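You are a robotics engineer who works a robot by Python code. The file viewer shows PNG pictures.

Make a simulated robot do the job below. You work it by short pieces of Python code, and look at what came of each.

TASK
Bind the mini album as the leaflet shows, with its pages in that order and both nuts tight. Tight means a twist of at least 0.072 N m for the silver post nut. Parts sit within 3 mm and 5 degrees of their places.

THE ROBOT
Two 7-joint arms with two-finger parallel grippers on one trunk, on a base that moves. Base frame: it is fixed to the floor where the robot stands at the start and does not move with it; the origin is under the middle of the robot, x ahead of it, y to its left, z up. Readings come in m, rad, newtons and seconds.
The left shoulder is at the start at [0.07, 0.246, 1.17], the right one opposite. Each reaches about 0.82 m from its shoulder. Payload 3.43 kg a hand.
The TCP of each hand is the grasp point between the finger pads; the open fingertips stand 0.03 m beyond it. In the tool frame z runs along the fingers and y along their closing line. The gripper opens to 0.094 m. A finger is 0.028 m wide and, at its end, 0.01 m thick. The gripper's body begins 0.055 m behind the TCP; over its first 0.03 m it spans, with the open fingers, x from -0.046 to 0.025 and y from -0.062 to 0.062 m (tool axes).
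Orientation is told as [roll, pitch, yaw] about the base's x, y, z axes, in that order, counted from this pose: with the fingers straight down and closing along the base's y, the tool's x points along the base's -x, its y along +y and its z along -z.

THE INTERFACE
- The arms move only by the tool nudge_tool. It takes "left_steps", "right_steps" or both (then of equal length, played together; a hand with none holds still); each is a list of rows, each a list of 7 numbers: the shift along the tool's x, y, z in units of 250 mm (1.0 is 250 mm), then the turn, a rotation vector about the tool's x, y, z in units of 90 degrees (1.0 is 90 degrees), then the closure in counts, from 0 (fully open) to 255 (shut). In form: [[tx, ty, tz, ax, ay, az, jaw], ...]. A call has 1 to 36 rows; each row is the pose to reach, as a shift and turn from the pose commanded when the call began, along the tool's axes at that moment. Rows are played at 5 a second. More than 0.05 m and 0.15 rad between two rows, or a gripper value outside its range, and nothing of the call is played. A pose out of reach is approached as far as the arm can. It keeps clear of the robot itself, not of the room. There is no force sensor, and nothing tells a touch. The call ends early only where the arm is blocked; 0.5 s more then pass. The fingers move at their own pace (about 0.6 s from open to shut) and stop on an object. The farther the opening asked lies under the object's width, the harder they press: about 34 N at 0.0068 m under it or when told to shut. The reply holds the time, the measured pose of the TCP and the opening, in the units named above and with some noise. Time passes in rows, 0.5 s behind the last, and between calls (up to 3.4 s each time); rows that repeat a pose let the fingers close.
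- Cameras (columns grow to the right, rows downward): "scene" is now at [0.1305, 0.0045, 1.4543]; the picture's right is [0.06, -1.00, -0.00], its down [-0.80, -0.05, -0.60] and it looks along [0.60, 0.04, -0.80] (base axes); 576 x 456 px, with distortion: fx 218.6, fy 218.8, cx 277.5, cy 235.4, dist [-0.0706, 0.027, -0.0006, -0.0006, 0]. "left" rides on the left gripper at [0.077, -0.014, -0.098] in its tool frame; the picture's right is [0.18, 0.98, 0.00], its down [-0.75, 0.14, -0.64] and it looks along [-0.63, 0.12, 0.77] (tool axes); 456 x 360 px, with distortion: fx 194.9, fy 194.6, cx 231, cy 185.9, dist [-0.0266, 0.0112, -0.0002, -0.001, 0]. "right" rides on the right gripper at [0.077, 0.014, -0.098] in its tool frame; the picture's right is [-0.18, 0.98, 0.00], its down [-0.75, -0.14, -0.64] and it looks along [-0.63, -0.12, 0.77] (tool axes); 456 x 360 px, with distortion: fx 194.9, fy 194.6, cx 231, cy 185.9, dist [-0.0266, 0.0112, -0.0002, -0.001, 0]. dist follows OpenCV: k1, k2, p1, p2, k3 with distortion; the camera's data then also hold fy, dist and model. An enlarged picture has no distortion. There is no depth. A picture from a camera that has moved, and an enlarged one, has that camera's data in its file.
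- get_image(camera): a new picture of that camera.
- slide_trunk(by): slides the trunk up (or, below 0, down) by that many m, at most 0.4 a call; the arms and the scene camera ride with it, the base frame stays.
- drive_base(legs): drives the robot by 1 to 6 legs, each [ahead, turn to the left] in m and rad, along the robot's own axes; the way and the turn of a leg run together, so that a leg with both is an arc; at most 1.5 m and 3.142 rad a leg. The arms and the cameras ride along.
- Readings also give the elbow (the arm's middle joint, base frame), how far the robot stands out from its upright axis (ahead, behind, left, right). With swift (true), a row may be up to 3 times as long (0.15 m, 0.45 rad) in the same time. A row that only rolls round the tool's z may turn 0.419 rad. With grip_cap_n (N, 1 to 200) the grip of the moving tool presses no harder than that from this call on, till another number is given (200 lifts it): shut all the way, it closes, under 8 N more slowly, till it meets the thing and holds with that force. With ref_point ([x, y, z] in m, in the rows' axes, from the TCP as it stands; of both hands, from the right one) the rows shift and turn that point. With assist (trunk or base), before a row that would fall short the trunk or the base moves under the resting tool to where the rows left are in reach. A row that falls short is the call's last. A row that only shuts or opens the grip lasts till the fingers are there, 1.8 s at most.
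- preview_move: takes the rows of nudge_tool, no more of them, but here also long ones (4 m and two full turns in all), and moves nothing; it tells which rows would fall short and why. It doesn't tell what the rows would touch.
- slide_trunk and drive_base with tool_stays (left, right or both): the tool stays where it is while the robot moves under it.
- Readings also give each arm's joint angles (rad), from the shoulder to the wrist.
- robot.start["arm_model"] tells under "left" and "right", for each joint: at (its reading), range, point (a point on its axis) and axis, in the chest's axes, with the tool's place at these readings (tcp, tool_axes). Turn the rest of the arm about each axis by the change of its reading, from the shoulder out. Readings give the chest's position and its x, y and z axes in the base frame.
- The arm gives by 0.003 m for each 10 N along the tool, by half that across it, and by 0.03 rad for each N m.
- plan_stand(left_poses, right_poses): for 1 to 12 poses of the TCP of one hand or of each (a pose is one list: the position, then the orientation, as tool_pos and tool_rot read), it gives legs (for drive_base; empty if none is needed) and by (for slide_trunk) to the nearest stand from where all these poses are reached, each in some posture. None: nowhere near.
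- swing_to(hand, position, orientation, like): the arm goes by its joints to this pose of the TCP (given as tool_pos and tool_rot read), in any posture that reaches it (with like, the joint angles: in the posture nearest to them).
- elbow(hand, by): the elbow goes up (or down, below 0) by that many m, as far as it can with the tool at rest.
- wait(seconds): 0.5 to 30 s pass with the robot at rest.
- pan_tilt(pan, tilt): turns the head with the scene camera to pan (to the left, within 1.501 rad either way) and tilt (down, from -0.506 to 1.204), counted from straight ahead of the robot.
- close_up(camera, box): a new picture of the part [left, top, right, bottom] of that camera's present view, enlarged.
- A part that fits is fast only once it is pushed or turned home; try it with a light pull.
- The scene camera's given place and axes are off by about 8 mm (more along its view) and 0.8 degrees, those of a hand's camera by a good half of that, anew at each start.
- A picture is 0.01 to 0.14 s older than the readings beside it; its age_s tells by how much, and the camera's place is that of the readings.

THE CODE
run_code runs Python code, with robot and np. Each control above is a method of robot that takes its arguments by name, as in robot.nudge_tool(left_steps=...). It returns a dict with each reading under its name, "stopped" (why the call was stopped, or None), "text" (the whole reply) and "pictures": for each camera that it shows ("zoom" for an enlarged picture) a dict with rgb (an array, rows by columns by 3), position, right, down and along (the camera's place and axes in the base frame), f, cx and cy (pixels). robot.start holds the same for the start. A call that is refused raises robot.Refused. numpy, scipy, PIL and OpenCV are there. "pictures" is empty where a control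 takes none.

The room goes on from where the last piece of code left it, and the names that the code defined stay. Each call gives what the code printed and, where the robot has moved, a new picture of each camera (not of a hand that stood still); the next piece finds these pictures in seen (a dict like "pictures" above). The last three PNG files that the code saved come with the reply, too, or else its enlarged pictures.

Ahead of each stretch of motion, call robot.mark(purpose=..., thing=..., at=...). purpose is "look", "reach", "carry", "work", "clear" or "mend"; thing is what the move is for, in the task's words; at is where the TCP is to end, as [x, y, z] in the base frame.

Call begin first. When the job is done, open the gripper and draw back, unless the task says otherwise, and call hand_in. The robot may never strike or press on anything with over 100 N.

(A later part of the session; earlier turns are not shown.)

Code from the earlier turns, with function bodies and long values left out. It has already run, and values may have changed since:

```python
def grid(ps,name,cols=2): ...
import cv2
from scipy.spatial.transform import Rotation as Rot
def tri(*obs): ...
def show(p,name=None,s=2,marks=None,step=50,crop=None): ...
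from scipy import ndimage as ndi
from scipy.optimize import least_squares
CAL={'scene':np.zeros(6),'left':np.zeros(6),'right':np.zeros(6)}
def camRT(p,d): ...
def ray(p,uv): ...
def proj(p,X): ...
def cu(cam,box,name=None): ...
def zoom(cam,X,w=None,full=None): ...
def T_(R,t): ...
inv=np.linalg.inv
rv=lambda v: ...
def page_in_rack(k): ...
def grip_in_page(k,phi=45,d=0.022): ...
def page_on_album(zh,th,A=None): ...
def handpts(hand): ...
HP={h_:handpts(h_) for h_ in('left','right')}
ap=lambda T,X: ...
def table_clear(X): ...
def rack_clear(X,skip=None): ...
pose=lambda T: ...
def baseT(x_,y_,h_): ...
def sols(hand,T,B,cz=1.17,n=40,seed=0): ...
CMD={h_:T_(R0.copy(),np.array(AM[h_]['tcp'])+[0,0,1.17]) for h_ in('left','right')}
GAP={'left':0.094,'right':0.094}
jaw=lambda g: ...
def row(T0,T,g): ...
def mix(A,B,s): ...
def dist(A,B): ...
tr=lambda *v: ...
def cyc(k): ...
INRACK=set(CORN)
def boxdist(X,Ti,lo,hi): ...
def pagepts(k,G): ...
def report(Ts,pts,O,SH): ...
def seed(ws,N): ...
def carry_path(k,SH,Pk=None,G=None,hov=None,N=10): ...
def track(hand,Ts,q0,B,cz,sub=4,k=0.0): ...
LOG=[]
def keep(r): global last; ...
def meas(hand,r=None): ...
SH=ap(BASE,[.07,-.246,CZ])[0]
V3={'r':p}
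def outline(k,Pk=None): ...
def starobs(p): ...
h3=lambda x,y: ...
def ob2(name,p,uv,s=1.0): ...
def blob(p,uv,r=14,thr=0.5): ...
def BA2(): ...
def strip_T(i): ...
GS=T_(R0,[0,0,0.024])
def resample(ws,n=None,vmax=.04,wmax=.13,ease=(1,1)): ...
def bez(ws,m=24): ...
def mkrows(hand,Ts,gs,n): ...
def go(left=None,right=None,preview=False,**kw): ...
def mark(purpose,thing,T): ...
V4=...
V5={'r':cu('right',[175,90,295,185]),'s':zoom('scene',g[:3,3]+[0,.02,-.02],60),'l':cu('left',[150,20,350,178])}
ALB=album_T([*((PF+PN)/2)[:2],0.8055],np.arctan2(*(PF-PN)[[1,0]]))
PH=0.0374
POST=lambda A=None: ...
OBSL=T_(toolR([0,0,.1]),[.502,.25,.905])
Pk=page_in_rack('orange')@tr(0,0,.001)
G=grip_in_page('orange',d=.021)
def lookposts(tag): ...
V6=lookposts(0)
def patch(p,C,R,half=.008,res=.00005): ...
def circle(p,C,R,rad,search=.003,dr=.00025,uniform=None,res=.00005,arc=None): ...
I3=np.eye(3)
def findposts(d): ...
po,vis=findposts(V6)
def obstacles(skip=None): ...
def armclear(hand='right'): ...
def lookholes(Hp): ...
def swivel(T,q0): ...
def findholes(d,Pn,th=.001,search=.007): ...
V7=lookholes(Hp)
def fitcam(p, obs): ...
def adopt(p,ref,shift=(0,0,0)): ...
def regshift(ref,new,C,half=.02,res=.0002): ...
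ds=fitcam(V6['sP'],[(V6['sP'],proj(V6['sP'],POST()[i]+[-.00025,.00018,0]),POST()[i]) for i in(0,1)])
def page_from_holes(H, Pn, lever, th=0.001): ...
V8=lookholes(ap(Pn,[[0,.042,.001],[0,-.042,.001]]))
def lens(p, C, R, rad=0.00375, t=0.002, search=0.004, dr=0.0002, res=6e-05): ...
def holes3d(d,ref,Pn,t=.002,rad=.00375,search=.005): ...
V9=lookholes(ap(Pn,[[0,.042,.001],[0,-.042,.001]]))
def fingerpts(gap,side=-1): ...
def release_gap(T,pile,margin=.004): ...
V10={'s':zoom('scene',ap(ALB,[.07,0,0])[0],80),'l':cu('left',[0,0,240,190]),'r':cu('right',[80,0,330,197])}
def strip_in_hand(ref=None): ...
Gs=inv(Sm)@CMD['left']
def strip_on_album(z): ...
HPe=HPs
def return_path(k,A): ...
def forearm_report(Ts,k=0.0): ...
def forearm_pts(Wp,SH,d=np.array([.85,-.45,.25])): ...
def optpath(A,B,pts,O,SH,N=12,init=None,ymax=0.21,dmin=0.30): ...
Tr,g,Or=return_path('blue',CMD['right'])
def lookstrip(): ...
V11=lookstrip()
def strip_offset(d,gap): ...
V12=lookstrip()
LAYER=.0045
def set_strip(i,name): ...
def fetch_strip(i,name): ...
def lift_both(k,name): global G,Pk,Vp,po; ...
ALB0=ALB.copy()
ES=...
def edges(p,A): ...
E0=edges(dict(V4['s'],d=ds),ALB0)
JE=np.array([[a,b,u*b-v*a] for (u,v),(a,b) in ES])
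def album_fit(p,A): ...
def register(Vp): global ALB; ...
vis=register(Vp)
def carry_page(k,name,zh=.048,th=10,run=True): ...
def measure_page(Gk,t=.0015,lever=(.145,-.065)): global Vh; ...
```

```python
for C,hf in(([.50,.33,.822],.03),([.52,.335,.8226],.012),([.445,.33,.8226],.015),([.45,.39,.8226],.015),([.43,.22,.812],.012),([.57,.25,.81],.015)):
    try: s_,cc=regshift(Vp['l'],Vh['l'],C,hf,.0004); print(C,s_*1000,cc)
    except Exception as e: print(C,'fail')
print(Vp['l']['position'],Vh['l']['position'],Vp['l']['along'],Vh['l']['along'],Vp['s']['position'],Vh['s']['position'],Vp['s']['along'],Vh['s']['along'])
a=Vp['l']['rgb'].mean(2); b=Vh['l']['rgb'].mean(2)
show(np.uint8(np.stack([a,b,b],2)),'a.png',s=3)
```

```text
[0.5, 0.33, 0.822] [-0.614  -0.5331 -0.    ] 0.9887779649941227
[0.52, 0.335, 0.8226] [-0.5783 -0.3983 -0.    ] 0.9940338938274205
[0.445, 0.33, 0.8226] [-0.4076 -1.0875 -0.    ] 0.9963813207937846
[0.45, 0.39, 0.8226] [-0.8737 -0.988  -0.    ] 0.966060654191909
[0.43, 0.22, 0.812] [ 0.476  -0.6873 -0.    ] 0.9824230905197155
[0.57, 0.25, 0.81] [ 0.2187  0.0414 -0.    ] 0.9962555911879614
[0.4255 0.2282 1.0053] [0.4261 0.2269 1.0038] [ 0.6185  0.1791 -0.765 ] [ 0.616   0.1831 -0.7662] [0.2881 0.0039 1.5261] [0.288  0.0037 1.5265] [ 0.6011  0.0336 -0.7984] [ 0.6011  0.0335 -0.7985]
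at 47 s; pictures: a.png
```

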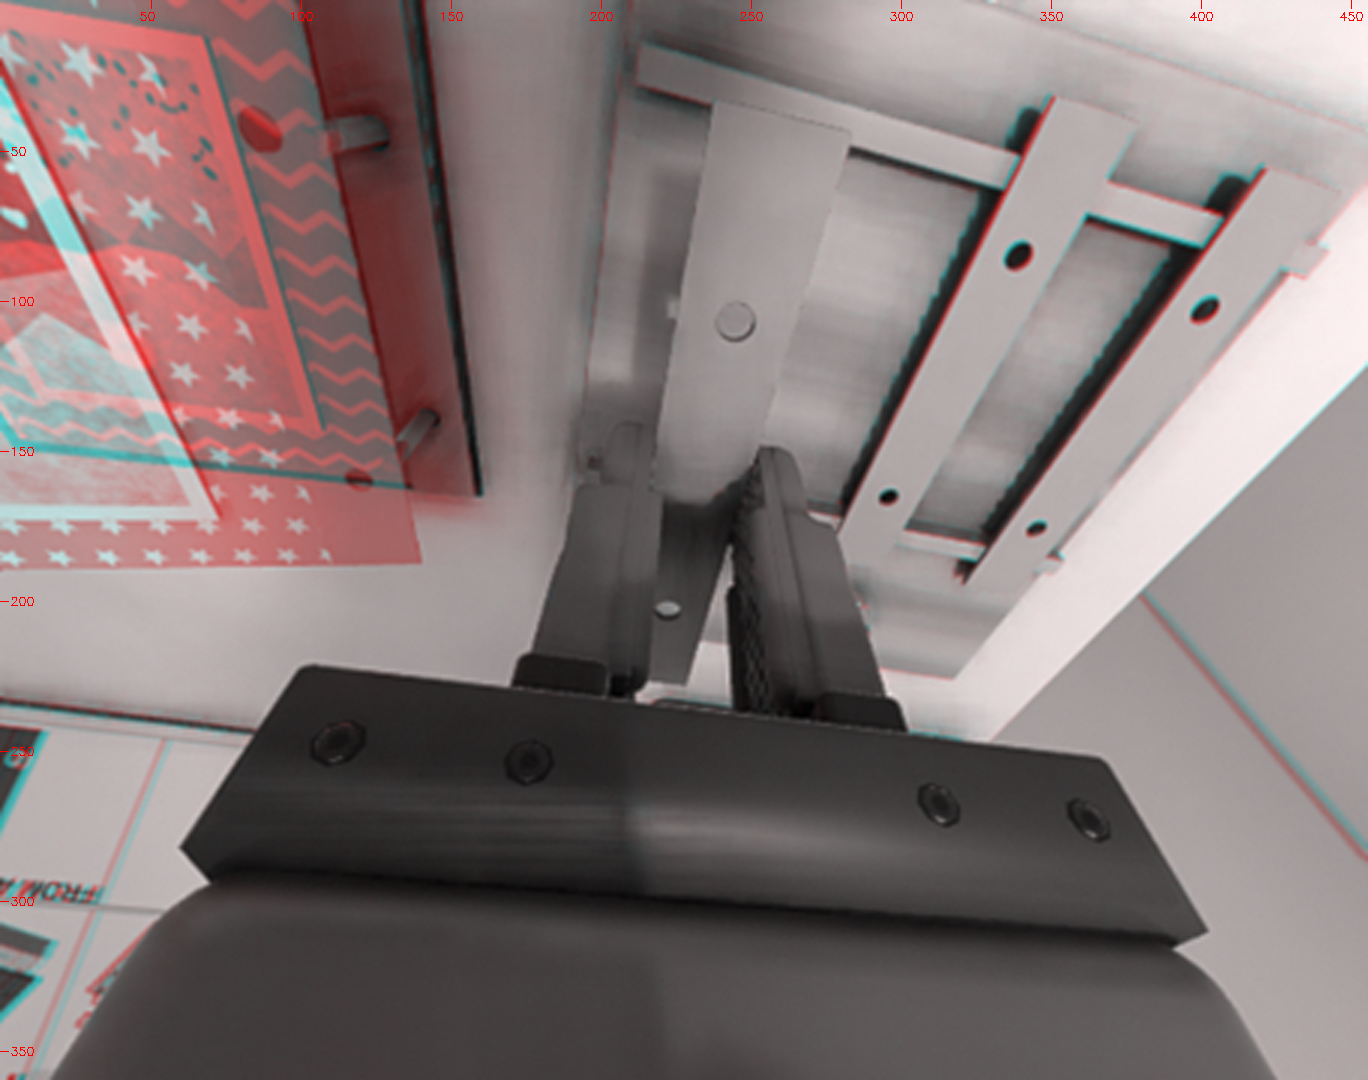

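```python
def camT(p): R,t=camRT(p,np.zeros(6)); return T_(R,t)
def regshift2(ref,new,C,half=.02,res=.0002):
    a,_=patch(ref,np.array(C,float),I3,half,res); b,_=patch(dict(new,d=ref['d']),np.array(C,float),I3,half,res)
    def gm(im):
        g_=ndi.gaussian_filter(np.log(im.astype(np.float32).mean(2)+15),1.5); return np.float32(np.hypot(ndi.sobel(g_,0),ndi.sobel(g_,1)))
    cc,Mw=cv2.findTransformECC(gm(a),gm(b),np.eye(2,3,dtype=np.float32),cv2.MOTION_TRANSLATION,(3,100,1e-6),None,5)
    return -np.r_[Mw[:,2]*res,0],cc
for C,hf in(([.52,.335,.8226],.012),([.445,.33,.8226],.015),([.43,.22,.812],.012)): print(C,regshift2(Vp['l'],Vh['l'],C,hf,.0004)[0]*1000)
def holes3d(d,ref,Pn,t=.002,rad=.00375,search=.006):
    Hp=ap(Pn,[[0,.042,0],[0,-.042,0]]); s_=dict(d['sP'],d=ds); H=[];vis=[]
    for i,k in enumerate(('pF','pN')):
        l_=dict(d[k],d=ref['l']['d']); a=lens(l_,Hp[i],Pn[:3,:3],rad,t,search); b=lens(s_,Hp[i],Pn[:3,:3],rad,t,search,.0003); vis+=[a[2],b[2]]
        X,e=tri((l_,a[0]),(s_,b[0])); H.append(X); print(k,'hole-post mm',((X-POST()[i])*1000).round(2),e)
    print('spacing %.4f'%np.linalg.norm(H[0]-H[1]))
    return np.array(H),vis
Gm=measure_page(G)
# camera pose against the tool readings
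for hand,prs in(('left',[(robot.start,robot.start['pictures']['left'])]+[(next(l for l in LOG if abs(l['time_s']-t_)<.06),p) for t_,p in((8.8,V3['lN']),(11.7,V4['lA']),(13.8,V5['l']),(15.7,V6['l']),(22.0,V7['l']),(33.1,V11['l']),(35.3,V12['l']),(42.7,Vp['l']),(47.5,Vh['l']))]),('right',[(next(l for l in LOG if abs(l['time_s']-t_)<.06),p) for t_,p in((8.8,V3['r']),(11.7,V4['r']),(13.8,V5['r']),(22.0,V7['r']),(23.2,V8['r']),(24.7,V9['r']),(28.2,V10['r']),(33.1,V11['r']),(35.3,V12['r']),(47.5,Vh['r']))])):
    Ds=[inv(meas(hand,l))@camT(p) for l,p in prs]; Rm=Rot.from_matrix([D[:3,:3] for D in Ds]).mean()
    print(hand); print(np.array([np.r_[D[:3,3]*1000,(Rot.from_matrix(D[:3,:3])*Rm.inv()).as_rotvec()*1000] for D in Ds]).round(1))
    globals()['MNT_'+hand]=T_(Rm.as_matrix(),np.mean([D[:3,3] for D in Ds],0))
```

```text
[0.52, 0.335, 0.8226] [ 0.8067  1.3835 -0.    ]
[0.445, 0.33, 0.8226] [ 0.1244  1.214  -0.    ]
[0.43, 0.22, 0.812] [ 0.1616  0.614  -0.    ]
album fit n [29, 1, 13, 1] du dv mm, yaw mrad [-0.13  0.13  0.21] rms 0.03
pF hole-post mm [-1.3  -3.99 10.73] [0.0004, 0.0004]
pN hole-post mm [-1.39 -4.06 11.14] [0.0002, 0.0002]
spacing 0.0841
page off nominal mm [ 3.8 -2.  -0.3] deg [-0.27 -0.01  0.09]
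left
[[ 76.7 -14.3 -97.8   0.2   1.1  -2.1]
 [ 77.  -16.9 -97.9  -3.1  -0.7  -1. ]
 [ 76.6 -15.2 -97.8  -1.5   2.2  -2.3]
 [ 78.3 -13.3 -99.3   0.7   2.    2.2]
 [ 76.8 -14.  -99.1   0.6   0.2   1.2]
 [ 76.8 -14.  -99.2   0.9   0.3   1.4]
 [ 77.3 -14.9 -97.3  -0.2  -1.3   1.2]
 [ 78.1 -16.1 -99.7  -0.5  -4.3   1.3]
 [ 78.  -14.3 -99.1   1.4  -1.1  -0.6]
 [ 77.9 -15.  -98.1   1.3   1.5  -1.4]]
right
[[ 75.7  15.1 -96.3   0.9  -0.8   0.1]
 [ 76.5  14.9 -97.5   1.   -0.1   0.7]
 [ 78.   14.3 -97.6  -0.9  -0.1  -0.3]
 [ 77.4  14.4 -97.6   0.1  -1.8   0.4]
 [ 78.7  15.3 -97.6  -2.2   0.6  -1.4]
 [ 77.5  15.2 -96.8   0.9  -0.    2.1]
 [ 76.7  14.3 -97.4   0.9   1.3  -2.7]
 [ 78.1  14.1 -96.3  -0.7  -0.2   0.8]
 [ 77.5  15.1 -96.9   0.7   0.6  -0.8]
 [ 76.9  13.8 -98.6  -0.6   0.5   1.1]]
at 47 s; pictures: a.png
```

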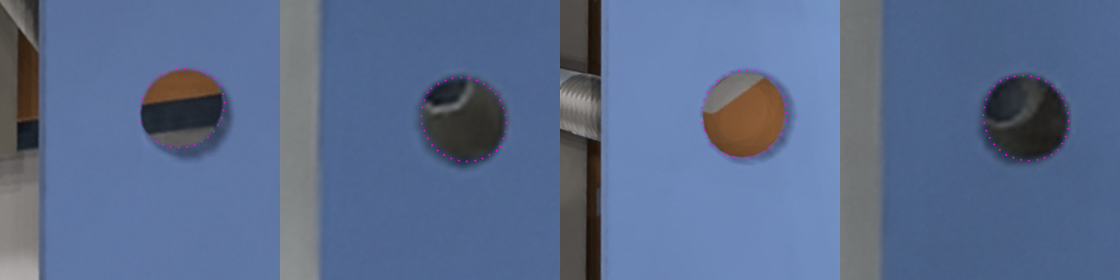

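```python
def holes3d(d,ref,Pn,t=.002,rad=.00375,search=.006):
    Hp=ap(Pn,[[0,.042,0],[0,-.042,0]]); s_=dict(d['sP'],d=ds); H=[];vis=[]
    for i,k in enumerate(('pF','pN')):
        l_=dict(d[k],d=ref['l']['d']); a=lens(l_,Hp[i],Pn[:3,:3],rad,t,search); b=lens(s_,Hp[i],Pn[:3,:3],rad,t,search,.0003); vis+=[a[2],b[2]]
        X,e=tri((l_,a[0]),(s_,b[0])); o,dd=ray(s_,b[0]); X=o+dd*((X-o)@dd); H.append(X); print(k,'hole-post mm',((X-POST()[i])*1000).round(2),e)
    print('spacing %.4f'%np.linalg.norm(H[0]-H[1]))
    return np.array(H),vis
def truepose(hand):
    p=robot.get_image(camera=hand)['pictures'][hand]; return camT(p)@inv(globals()['MNT_'+hand])
def perr(hand):
    T=truepose(hand); print(hand,'by camera data: err mm',((T[:3,3]-CMD[hand][:3,3])*1000).round(1),'mrad',(Rot.from_matrix(T[:3,:3]@CMD[hand][:3,:3].T).as_rotvec()*1000).round(1))
Gm=measure_page(G); perr('right')
def thread_page(name,zb=.029,th=9.5,za=.0425):
    Ta=page_on_album(za,th)@Gm; Tb=page_on_album(zb,th)@Gm; A=CMD['right']
    mark('carry',name,Tb)
    go(right=([mix(A,Ta,.5),mix(A,Ta,.9),Ta,Ta]+resample([Ta,Tb],n=4),0)); perr('right')
    Pn=CMD['right']@inv(Gm); d=lookholes(ap(Pn,[[0,.042,.001],[0,-.042,.001]])); album_fit(d['s'],ALB)
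    grid([show(d[k],s=1) for k in('pF','pN','s','r')],'a.png',4)
thread_page('blue page')
```

```text
album fit n [29, 1, 13, 1] du dv mm, yaw mrad [-0.13  0.13  0.22] rms 0.04
pF hole-post mm [-1.   -3.81 10.89] [0.0004, 0.0004]
pN hole-post mm [-1.2  -4.07 11.19] [0.0002, 0.0002]
spacing 0.0842
page off nominal mm [ 3.7 -1.7 -0.2] deg [-0.18 -0.01  0.18]
right by camera data: err mm [-0.5 -1.5 -0.5] mrad [ 0.6  1.2 -2.3]
right at [ 0.4447 -0.0135  0.8604] err mm [-2.5 -0.4 -0.3] mrad [-1.  4.  3.] gap 0.0009 q [ 0.13  0.89  1.74  2.02 -1.99  0.56  0.41]
rows 8 t 49.4 stopped None chest [0.1567, -0.0003, 1.2416]
right by camera data: err mm [ 0.2 -0.4  0. ] mrad [-2.2  4.2  1.5]
album fit n [28, 1, 15, 1] du dv mm, yaw mrad [-0.49 -0.11  1.38] rms 0.03
at 49 s; pictures: scene, right
```

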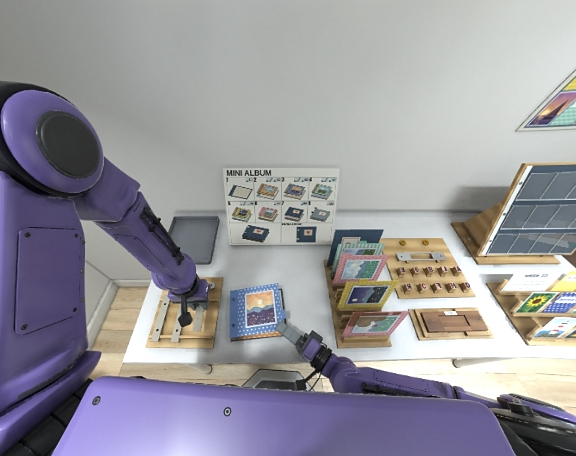

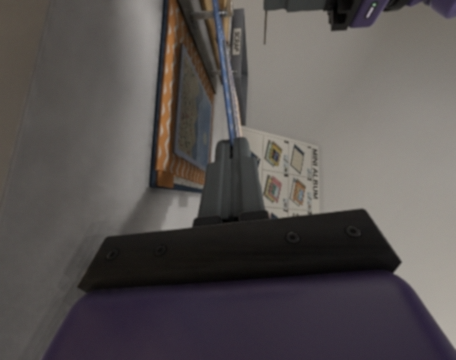

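```python
def check_page():
    Pn=CMD['right']@inv(Gm); d=lookholes(ap(Pn,[[0,.042,.001],[0,-.042,.001]]))
    grid([show(d[k],s=1) for k in('pF','pN','s','r')],'a.png',2); return d
d=check_page()
def thread_page(name,zb=.029,th=9.5,za=.0425):
    Ta=page_on_album(za,th)@Gm; Tb=page_on_album(zb,th)@Gm; A=CMD['right']
    mark('carry',name,Tb)
    go(right=([mix(A,Ta,.5),mix(A,Ta,.9),Ta,Ta]+resample([Ta,Tb],n=4),0)); perr('right')
    album_fit(check_page()['s'],ALB)
```

```text
at 49 s; pictures: a.png
```

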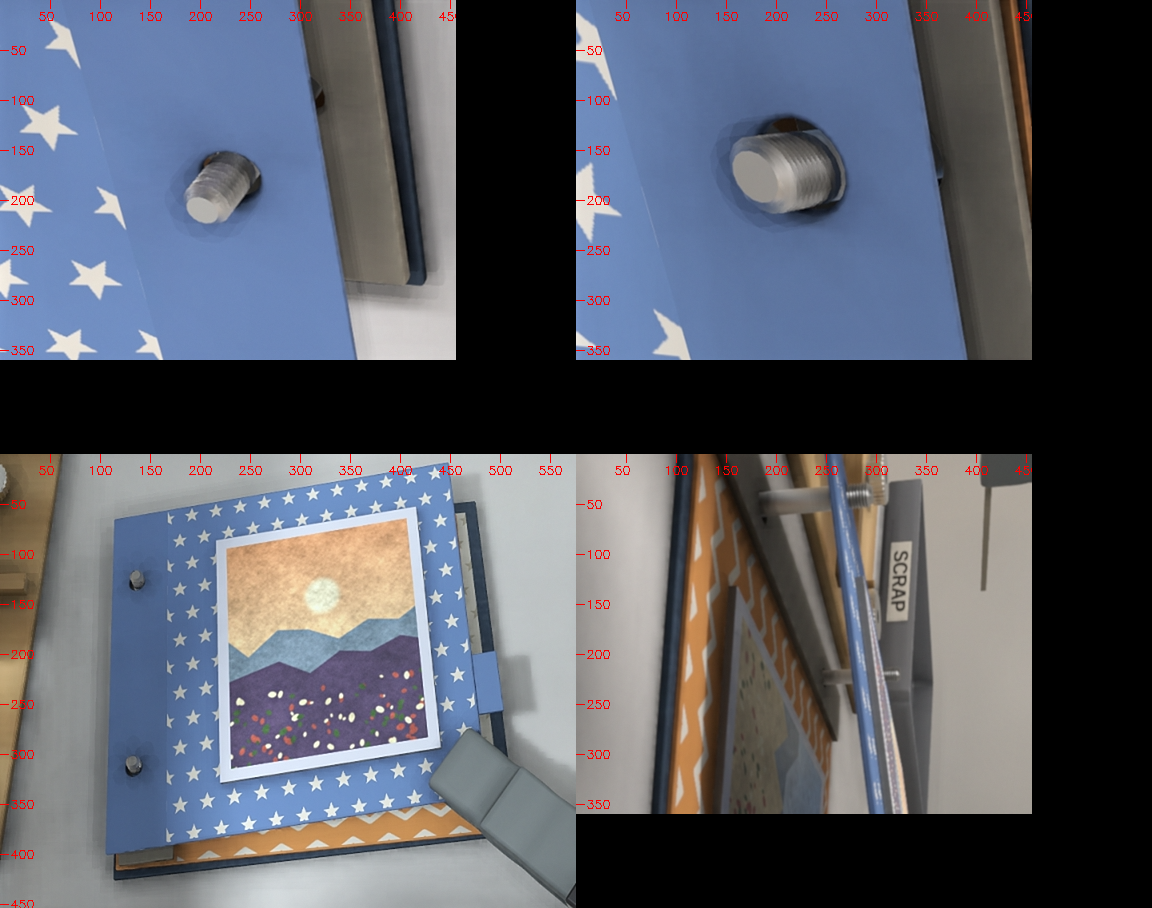

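```python
theta_for=lambda zh:float(np.interp(zh,[.008,.012,.018,.022,.026,.03],[15.5,14,12.2,11,10,9.3]))
def release_page(name,pile,z0=.029,th0=9.5,dz=.0072):
    zh=pile+dz; th=theta_for(zh); Tc_=page_on_album(zh,th)@Gm; gp=release_gap(Tc_,pile)
    print('release at',zh,th,'gap',gp,'body over table %.4f'%(table_clear(ap(Tc_,HP['right']))-.002))
    n=max(2,int(round((z0-zh)/.0045)))
    down=resample([page_on_album(z,t_)@Gm for z,t_ in zip(np.linspace(z0,zh,5),np.linspace(th0,th,5))],n=n)
    mark('carry',name,Tc_); go(right=(down+[Tc_]*3,[0]*n+[gp*.3,gp*.65,gp]))
def next_page_and_strip(k,name,run=True):
    global g,Gs,Vs
    A=CMD['right']; out=A@tr(0,0,-.037)
    Tr,g,Or=return_path(k,out)
    d=np.array([[boxdist(ap(T,HPe),Ti,lo,hi).min() for Ti,lo,hi,m in Or] for T in Tr]); print('clear pages',d[:,:-4].min(1).round(3),'others',d[:,-4:].min(0).round(3))
    R1=resample([A,out],n=4); R2=resample(Tr,vmax=.042,wmax=.135); gs=[GAP['right']]*(len(R1)+4)+[.018]*(len(R2)-4)
    Sm,vis=strip_in_hand(); Sm=tr(*(inv(CMD['left'])@CMD['left'])[:3,3])@Sm; Gs=inv(Sm)@truepose('left')
    Th=tr(0.001,0.0005,0)@strip_on_album(PH+.0055)@Gs
    Ll=[CMD['left']]*8+resample(bez([CMD['left'],tr(0,0,.035)@Th,tr(0,0,.02)@Th,Th]),n=12)
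    mark('carry',name,tr(0,0,-.03)@Th)
    go(left=(Ll,0),right=(R1+R2,gs)); print('elbow',last['right_elbow']); perr('left')
def measure_strip(k):
    global Vs,ALB
    Vs=lookstrip(); ALB=album_fit(Vs['s'],ALB)
    gap=(truepose('left')@inv(Gs))[2,3]-POST()[1][2]; print('gap %.4f'%gap)
    Tn,vis=strip_offset(Vs,gap); grid(vis,'b.png',3)
    grid([show(Vs[c],s=1,marks=proj(Vs[c],outline(k)) if c=='r' else None) for c in('hN','l','s','r')],'a.png',2)
    return Tn
release_page('blue page',LAYER)
next_page_and_strip('green','second spacer strip')
Tn=measure_strip('green')
```

```text
release at 0.011699999999999999 14.1125 gap 0.03799999999999998 body over table 0.0099
right at [ 0.4473 -0.0117  0.8564] err mm [ 0.5 -1.2  0.4] mrad [ 3. -1.  3.] gap 0.0381 q [ 0.1   0.88  1.79  2.04 -1.85  0.5   0.24]
rows 7 t 51.3 stopped None chest [0.1567, -0.0003, 1.2416]
clear pages [0.045 0.036 0.037 0.031 0.034 0.03  0.037 0.032 0.031 0.039 0.028 0.011] others [0.017 0.024 0.136 0.183]
strip dz 0.0016 in tool [[-41.0877   0.201   23.861 ]
 [ 42.9113  -0.2134  23.861 ]]
left at [0.5026 0.1557 0.8717] err mm [-1.   0.4 -0.9] mrad [-0. -0. -5.] gap 0.023 q [ 2.26 -0.25  0.2   2.2   0.13 -0.04  0.37]
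right at [ 0.703  -0.3511  1.0159] err mm [ 1.  -1.3  0.6] mrad [-0.  2. -1.] gap 0.0176 q [ 1.96  0.74  0.4   1.05  0.51 -1.71 -1.4 ]
rows 26 t 58.1 stopped None chest [0.1567, -0.0003, 1.2408]
elbow [0.4421, -0.4336, 1.3022]
left by camera data: err mm [ 0.3 -0.   0.6] mrad [ 0.5 -0.5 -2.8]
album fit n [30, 11, 19, 2] du dv mm, yaw mrad [-0.51  0.01  1.67] rms 0.03
gap 0.0061
holes [[0.5446 0.1619 0.8491]
 [0.4616 0.1489 0.8491]] tip [0.4612 0.1494 0.843 ] POST [0.4604 0.1487 0.8429] move near hole by [-0.45  0.5 ] yaw by 0.0059
at 58 s; pictures: scene, right, left, b.png, a.png
```

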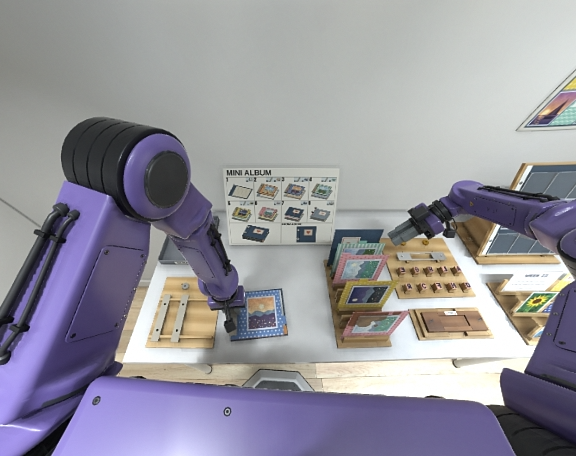

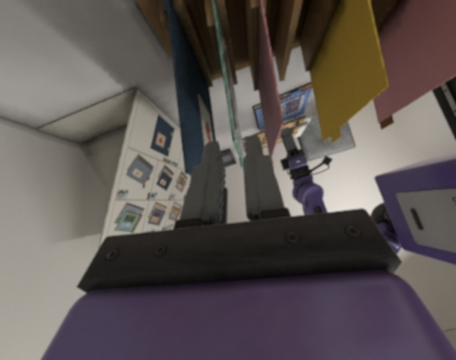

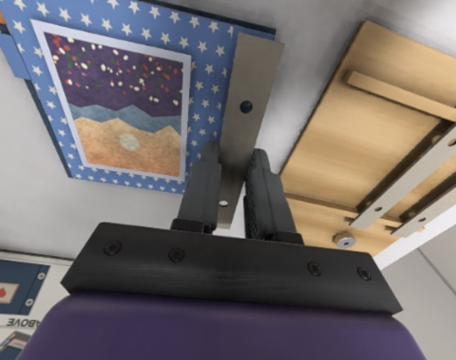

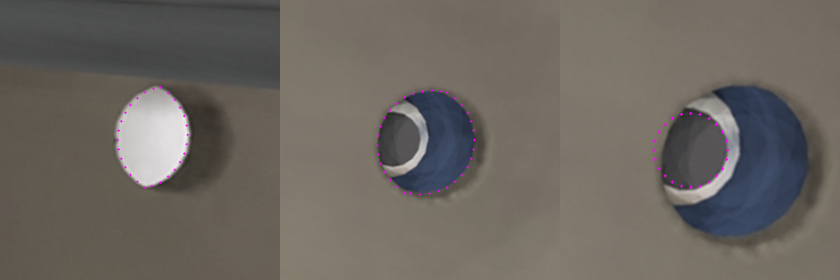

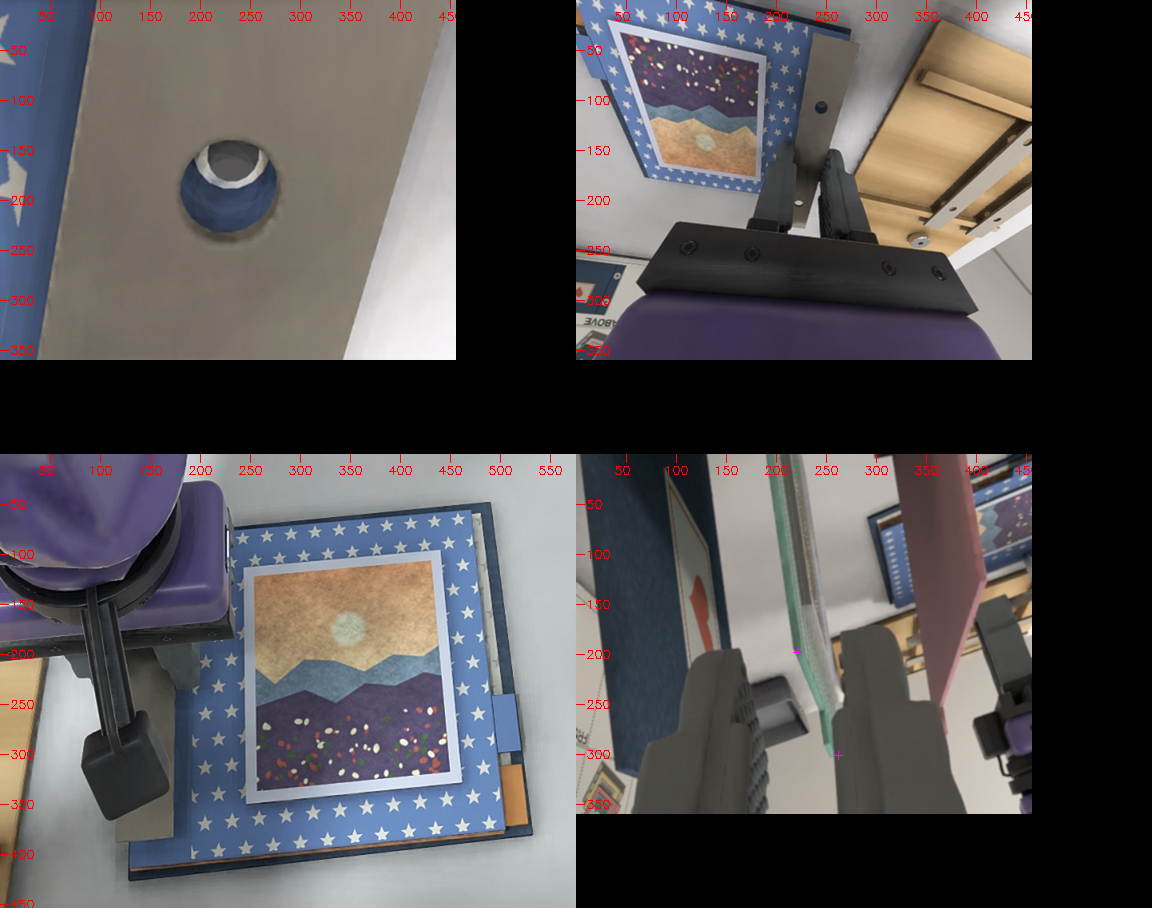

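```python
def thread_strip(i,name,grip=True):
    Ta=Tn@CMD['left']; Tb=Ta.copy(); Tb[2,3]=0.8055+(i-1)*LAYER+.0015+.0025+.03
    Tm=tr(0,0,-.012)@Ta
    Ll=[tr(0,0,-.001)@Ta,tr(0,0,-.002)@Ta,tr(0,0,-.004)@Ta,tr(0,0,-.007)@Ta]+resample([tr(0,0,-.007)@Ta,Tb],n=max(3,int((Ta[2,3]-Tb[2,3])/.006)),ease=(0,1))
    n=max(len(Ll),8); Rr=resample([CMD['right'],g],n=6)
    mark('carry',name,Tb)
    go(left=(Ll,0),right=(Rr+[g]*(n-6),[.018]*(n-1)+[0]))
    d=lookstrip(); d['g']=zoom('scene',g[:3,3]+[0,.02,-.02],60); grid([show(d[k],s=1) for k in('hF','hN','g','r')],'a.png',2)
thread_strip(2,'second spacer strip')
```

```text
left at [0.5026 0.1579 0.8423] err mm [-0.5  1.9 -1.7] mrad [-0. -2. -1.] gap 0.023 q [ 2.15 -0.26  0.17  2.13  0.12  0.01  0.35]
right at [ 0.6959 -0.3243  0.987 ] err mm [ 1.1 -2.4 -0.5] mrad [-0. -4. -2.] gap 0.001 q [ 1.94  0.72  0.4   1.14  0.46 -1.56 -1.47]
rows 8 t 60.3 stopped None chest [0.1569, -0.0004, 1.2408]
at 60 s; pictures: scene, right, left, a.png
```

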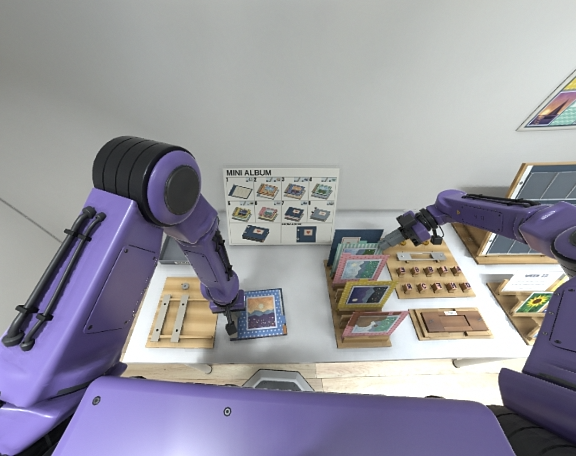

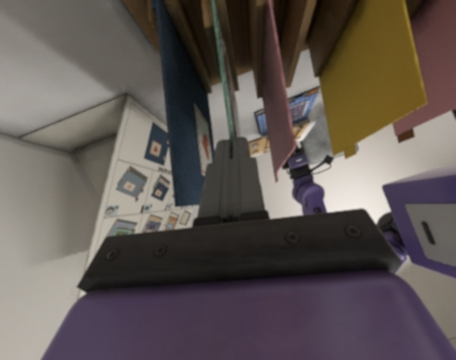

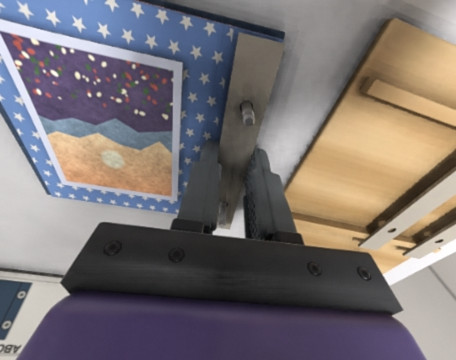

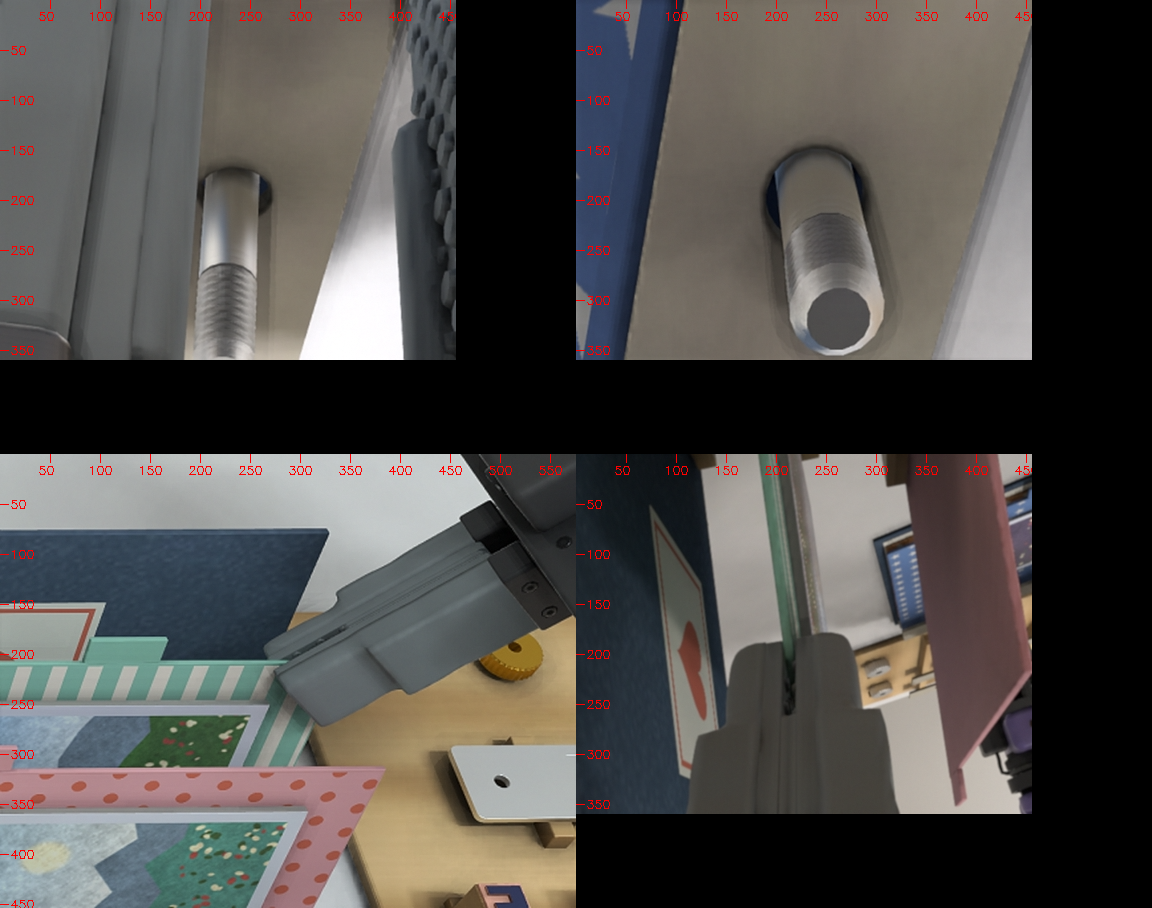

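```python
def fetch_strip(i,name):
    gl=strip_T(i)@GS; A=CMD['left']; up=A.copy(); up[2,3]=.89; ov=gl.copy(); ov[2,3]=.885; lo=tr(0,0,.012)@gl
    Ts=[A,A]+resample(bez([A,up,up,ov,ov,lo]),vmax=.03)+resample([lo,gl],n=3)+[gl]*2
    mark('reach',name,gl); go(left=(Ts,[.032]*(len(Ts)-1)+[0]))
    assert abs(last['left_finger_gap']-.023)<.002
def lift_both(k,name):
    global Pk,G,Vp
    Pk=page_in_rack(k)@tr(0,0,.001); G=grip_in_page(k,d=.021); l1=Pk@tr(.05,0,0)@G
    mark('carry',name,page_on_album(.05,10)@G)
    go(left=(resample(bez([CMD['left'],tr(0,0,.05)@CMD['left'],OBSL]),n=8),0),right=([CMD['right']]*2+resample([CMD['right'],l1],n=8),0))
    INRACK.discard(k); Vp=lookposts(0); grid(register(Vp),'b.png',4); grid([show(Vp[k],s=1) for k in('pF','pN','s','l')],'a.png')
fetch_strip(3,'third spacer strip')
lift_both('green','green page')
carry_page('green','green page',run=False)
```

```text
left at [0.479  0.3287 0.8471] err mm [1.  0.2 0.5] mrad [3. 2. 1.] gap 0.023 q [ 2.16  0.25 -0.19  2.22 -0.26  0.1  -0.03]
rows 18 t 64.7 stopped None chest [0.157, -0.0003, 1.2408]
left at [0.502  0.2501 0.9051] err mm [0.  0.1 0.1] mrad [-4. -1. -2.] gap 0.023 q [ 2.37  0.02 -0.01  2.31 -0.06 -0.06  0.16]
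right at [ 0.7044 -0.3208  1.0365] err mm [ 0.2  0.5 -0.1] mrad [-3.  1. -4.] gap 0.0009 q [ 2.04  0.72  0.4   1.15  0.48 -1.65 -1.36]
rows 10 t 67.1 stopped None chest [0.1567, -0.0003, 1.2408]
album fit n [30, 13, 21, 4] du dv mm, yaw mrad [-1.21  1.38 -1.58] rms 0.06
left cam [-0.61 -1.48  1.66  0.83 -0.21  0.94] posts [[0.5445 0.1635 0.8429]
 [0.4615 0.1502 0.8429]]
clear pages [0.016 0.029 0.031 0.032 0.031 0.032 0.041 0.041 0.03  0.032 0.047 0.048] others [0.052 0.018 0.026 0.08 ]
[ 2.04  0.72  0.4   1.16  0.47 -1.64 -1.36] 0.0000 [ 0.44 -0.43  1.32] forearm 0.219
[ 2.18  0.79  0.38  1.44  0.45 -1.33 -1.36] 0.0000 [ 0.42 -0.45  1.34] forearm 0.200
[ 2.29  0.82  0.36  1.69  0.43 -0.95 -1.39] 0.0000 [ 0.4  -0.45  1.36] forearm 0.183
[ 2.34  0.81  0.37  1.89  0.46 -0.62 -1.38] 0.0000 [ 0.4  -0.45  1.37] forearm 0.176
[ 2.31  0.82  0.44  2.05  0.52 -0.3  -1.4 ] 0.0000 [ 0.4  -0.45  1.36] forearm 0.171
[ 2.07  0.93  0.71  2.18  0.52  0.09 -1.5 ] 0.0000 [ 0.4  -0.47  1.31] forearm 0.151
[ 1.6   1.01  1.13  2.28  0.19  0.46 -1.38] 0.0000 [ 0.4  -0.48  1.23] forearm 0.132
[ 1.28  0.95  1.3   2.33 -0.21  0.75 -1.15] 0.0000 [ 0.41 -0.47  1.18] forearm 0.100
[ 1.05  0.89  1.36  2.35 -0.55  0.95 -0.96] 0.0000 [ 0.4  -0.45  1.13] forearm 0.080
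[ 0.83  0.89  1.37  2.34 -0.86  0.99 -0.74] 0.0000 [ 0.38 -0.45  1.1 ] forearm 0.085
[ 0.66  0.92  1.36  2.3  -1.2   0.89 -0.39] 0.0000 [ 0.34 -0.46  1.08] forearm 0.107
[ 0.57  0.94  1.32  2.16 -1.69  0.77  0.16] 0.0000 [ 0.33 -0.47  1.08] forearm 0.113
PREVIEW 22 every row is in reach
at 67 s; pictures: scene, right, left, b.png, a.png
```

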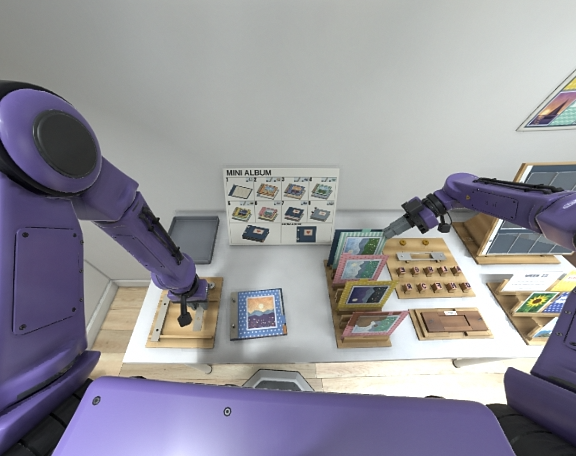

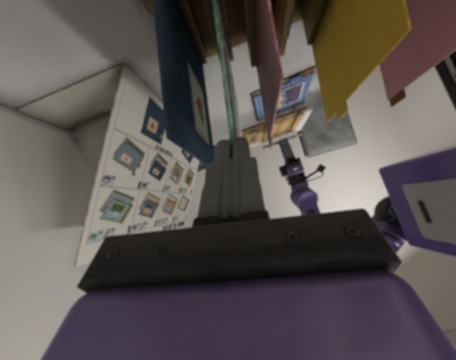

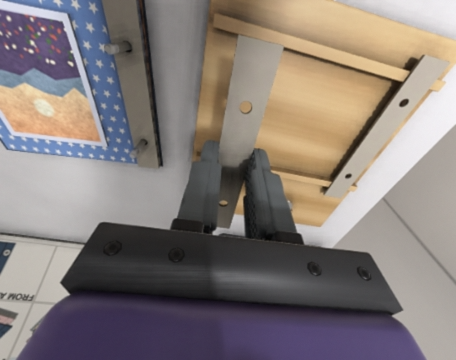

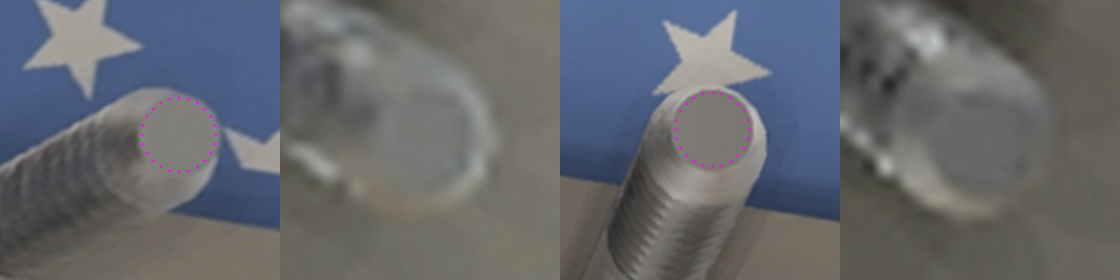

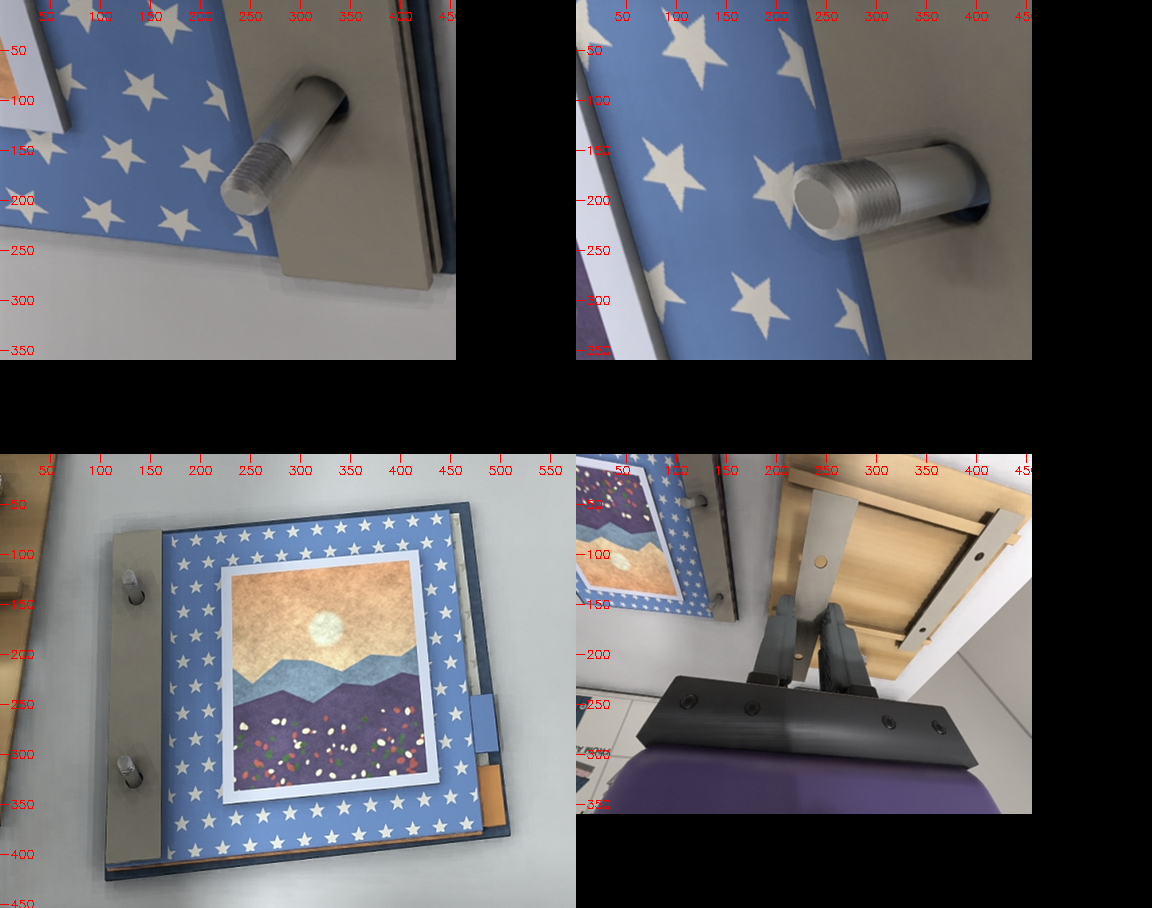

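```python
carry_page('green','green page')
Gm=measure_page(G); perr('right')
```

```text
clear pages [0.016 0.029 0.031 0.032 0.031 0.032 0.041 0.041 0.03  0.032 0.047 0.048] others [0.052 0.018 0.026 0.08 ]
right at [ 0.4472 -0.0156  0.882 ] err mm [-0.5 -0.6  0.1] mrad [3. 5. 3.] gap 0.0009 q [ 0.55  0.92  1.32  2.1  -1.76  0.78  0.22]
rows 22 t 72.0 stopped None chest [0.1573, 0.0006, 1.2423]
elbow [0.3209, -0.4575, 1.0697] forearm 0.112
album fit n [29, 1, 12, 2] du dv mm, yaw mrad [ 0.05  0.01 -0.13] rms 0.04
pF hole-post mm [ 1.44 -0.18 11.34] [0.0001, 0.0001]
pN hole-post mm [ 1.26 -0.75 11.78] [0.0, 0.0]
spacing 0.0843
page off nominal mm [0.8 1.3 0.8] deg [-0.23  0.44  0.41]
right by camera data: err mm [-0.2 -0.2  0.3] mrad [1.6 2.9 2.9]
at 72 s; pictures: scene, right, a.png
```

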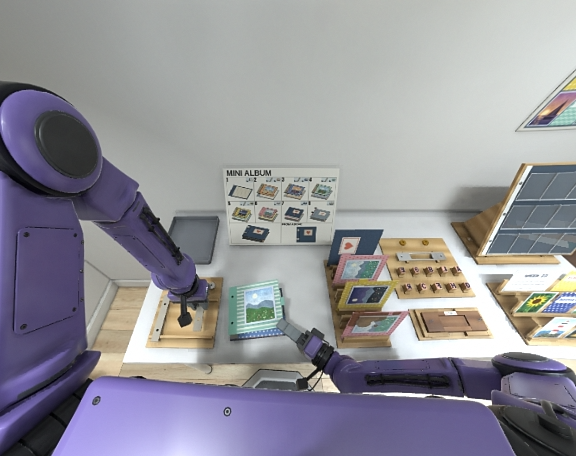

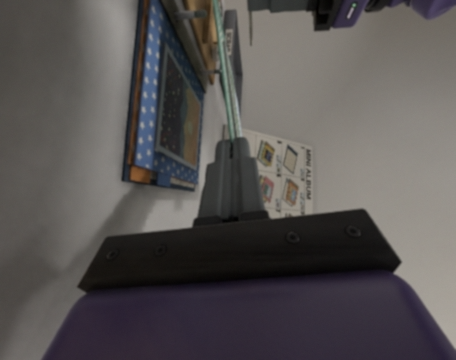

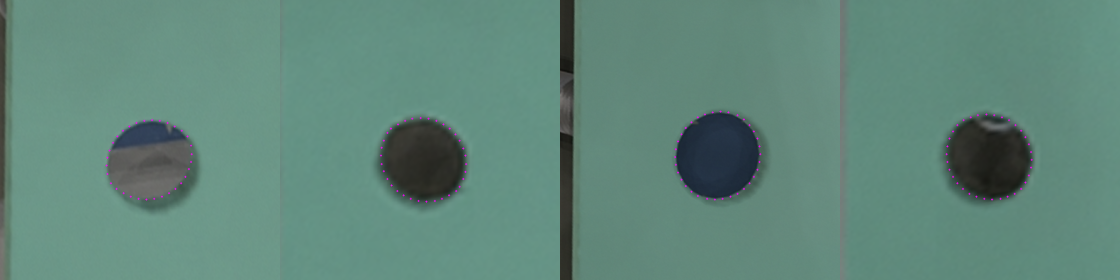

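```python
Gm=mix(Gm,Gm@inv(CMD['right'])@truepose('right'),.5)
thread_page('green page')
```

```text
right at [ 0.444  -0.0135  0.8613] err mm [-1.1  0.8 -0.1] mrad [-1. -1.  2.] gap 0.0009 q [ 0.51  0.88  1.33  2.03 -1.84  0.81  0.26]
rows 8 t 74.0 stopped None chest [0.1573, 0.0006, 1.242]
right by camera data: err mm [ 0.3  0.6 -0.5] mrad [ 0.2 -1.1  2.1]
album fit n [28, 1, 12, 4] du dv mm, yaw mrad [-0.16  0.21 -0.27] rms 0.03
at 74 s; pictures: scene, right, a.png
```

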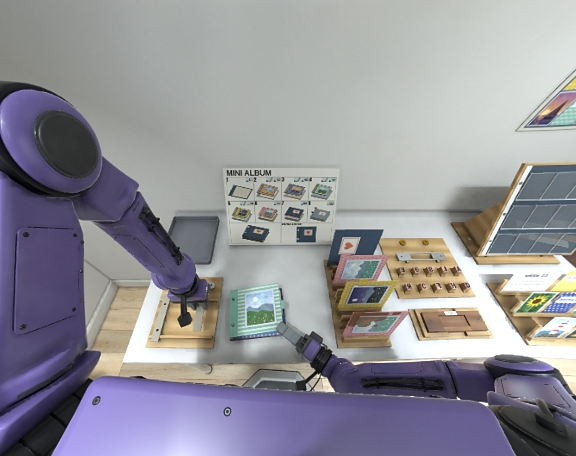

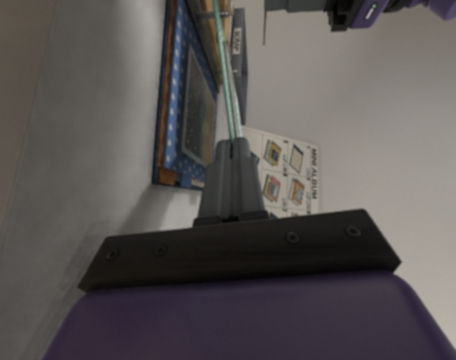

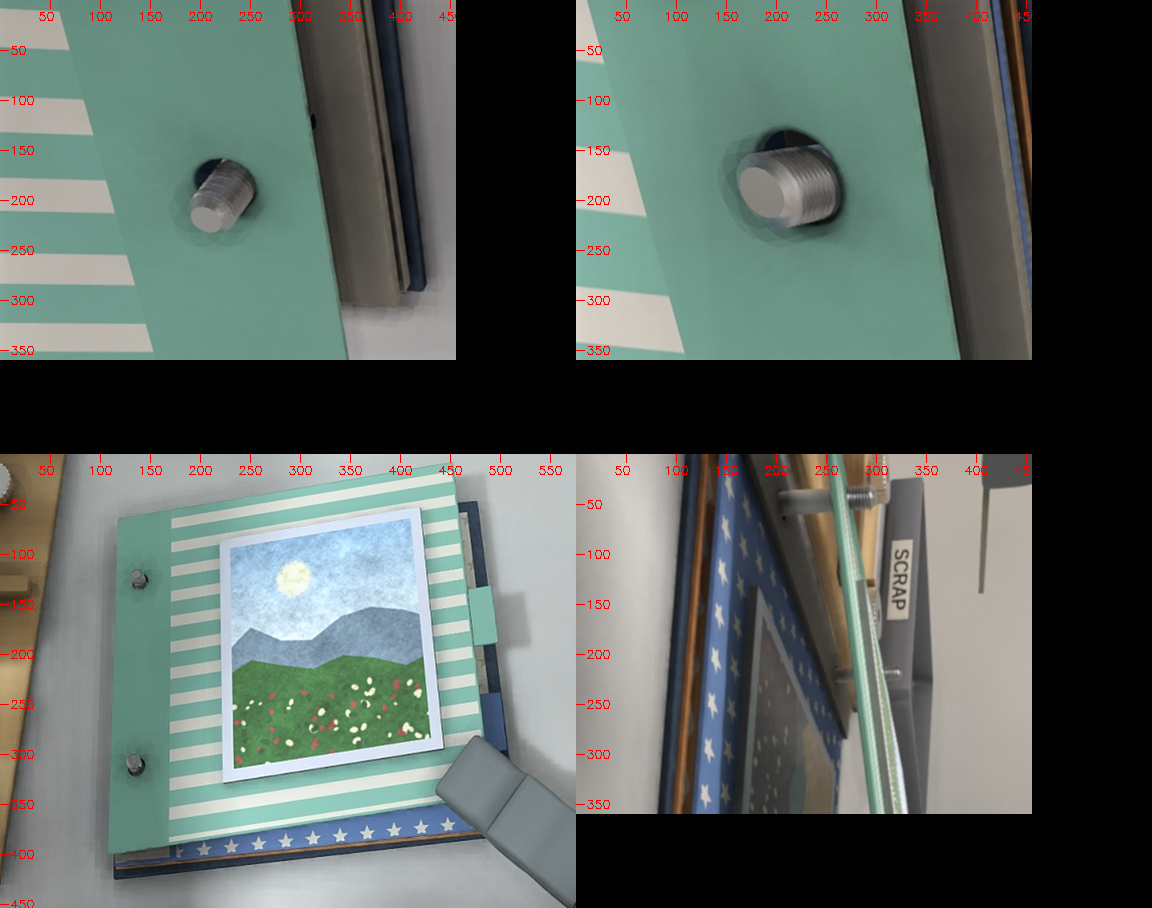

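```python
X1=tri((Vp['pF'],(433,289)),(dict(Vp['s'],d=ds),(114,533-454))); X2=tri((Vp['pF'],(283,275)),(dict(Vp['s'],d=ds),(162,531-454)))
print('strip 2 top above back cover',X1[0][2]-.8055,X2[0][2]-.8055,X1[1],X2[1])
pile=(X1[0][2]+X2[0][2])/2-.8055
assert .007<pile<.0115
release_page('green page',max(pile,2*LAYER))
next_page_and_strip('yellow','third spacer strip')
Tn=measure_strip('yellow')
```

```text
strip 2 top above back cover 0.0044328150073680295 0.0066645494417351125 [0.0001, 0.0001] [0.0005, 0.0005]
Traceback (most recent call last):
  File "code58", line 5, in <module>
    assert .007<pile<.0115
           ^^^^^^^^^^^^^^^
AssertionError
at 74 s; pictures: none, as the robot has not moved
```

```python
mk_=lambda z:ap(ALB,[[-.012,.0755,z],[.012,.0755,z],[-.012,-.0755,z],[.012,-.0755,z]])
sP=dict(Vp['sP'],d=ds)
r_=cu('right',[110,0,260,118])
grid([show(Vp['pF'],marks=proj(Vp['pF'],np.vstack([mk_(.009),mk_(.006)]))),show(sP,crop=(200,0,456,180),s=4,marks=proj(sP,np.vstack([mk_(.009),mk_(.006)])))],'a.png',1)
zz=np.vstack([ap(ALB,[[0,-.042,z],[0,.042,z]]) for z in(0,.0045,.009,PH)]+[ap(ALB,[[.012,-.0755,z]]) for z in(0,.0045,.009)])
show(r_,'b.png',s=3,marks=proj(r_,zz))
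```

```text
at 74 s; pictures: a.png, b.png
```

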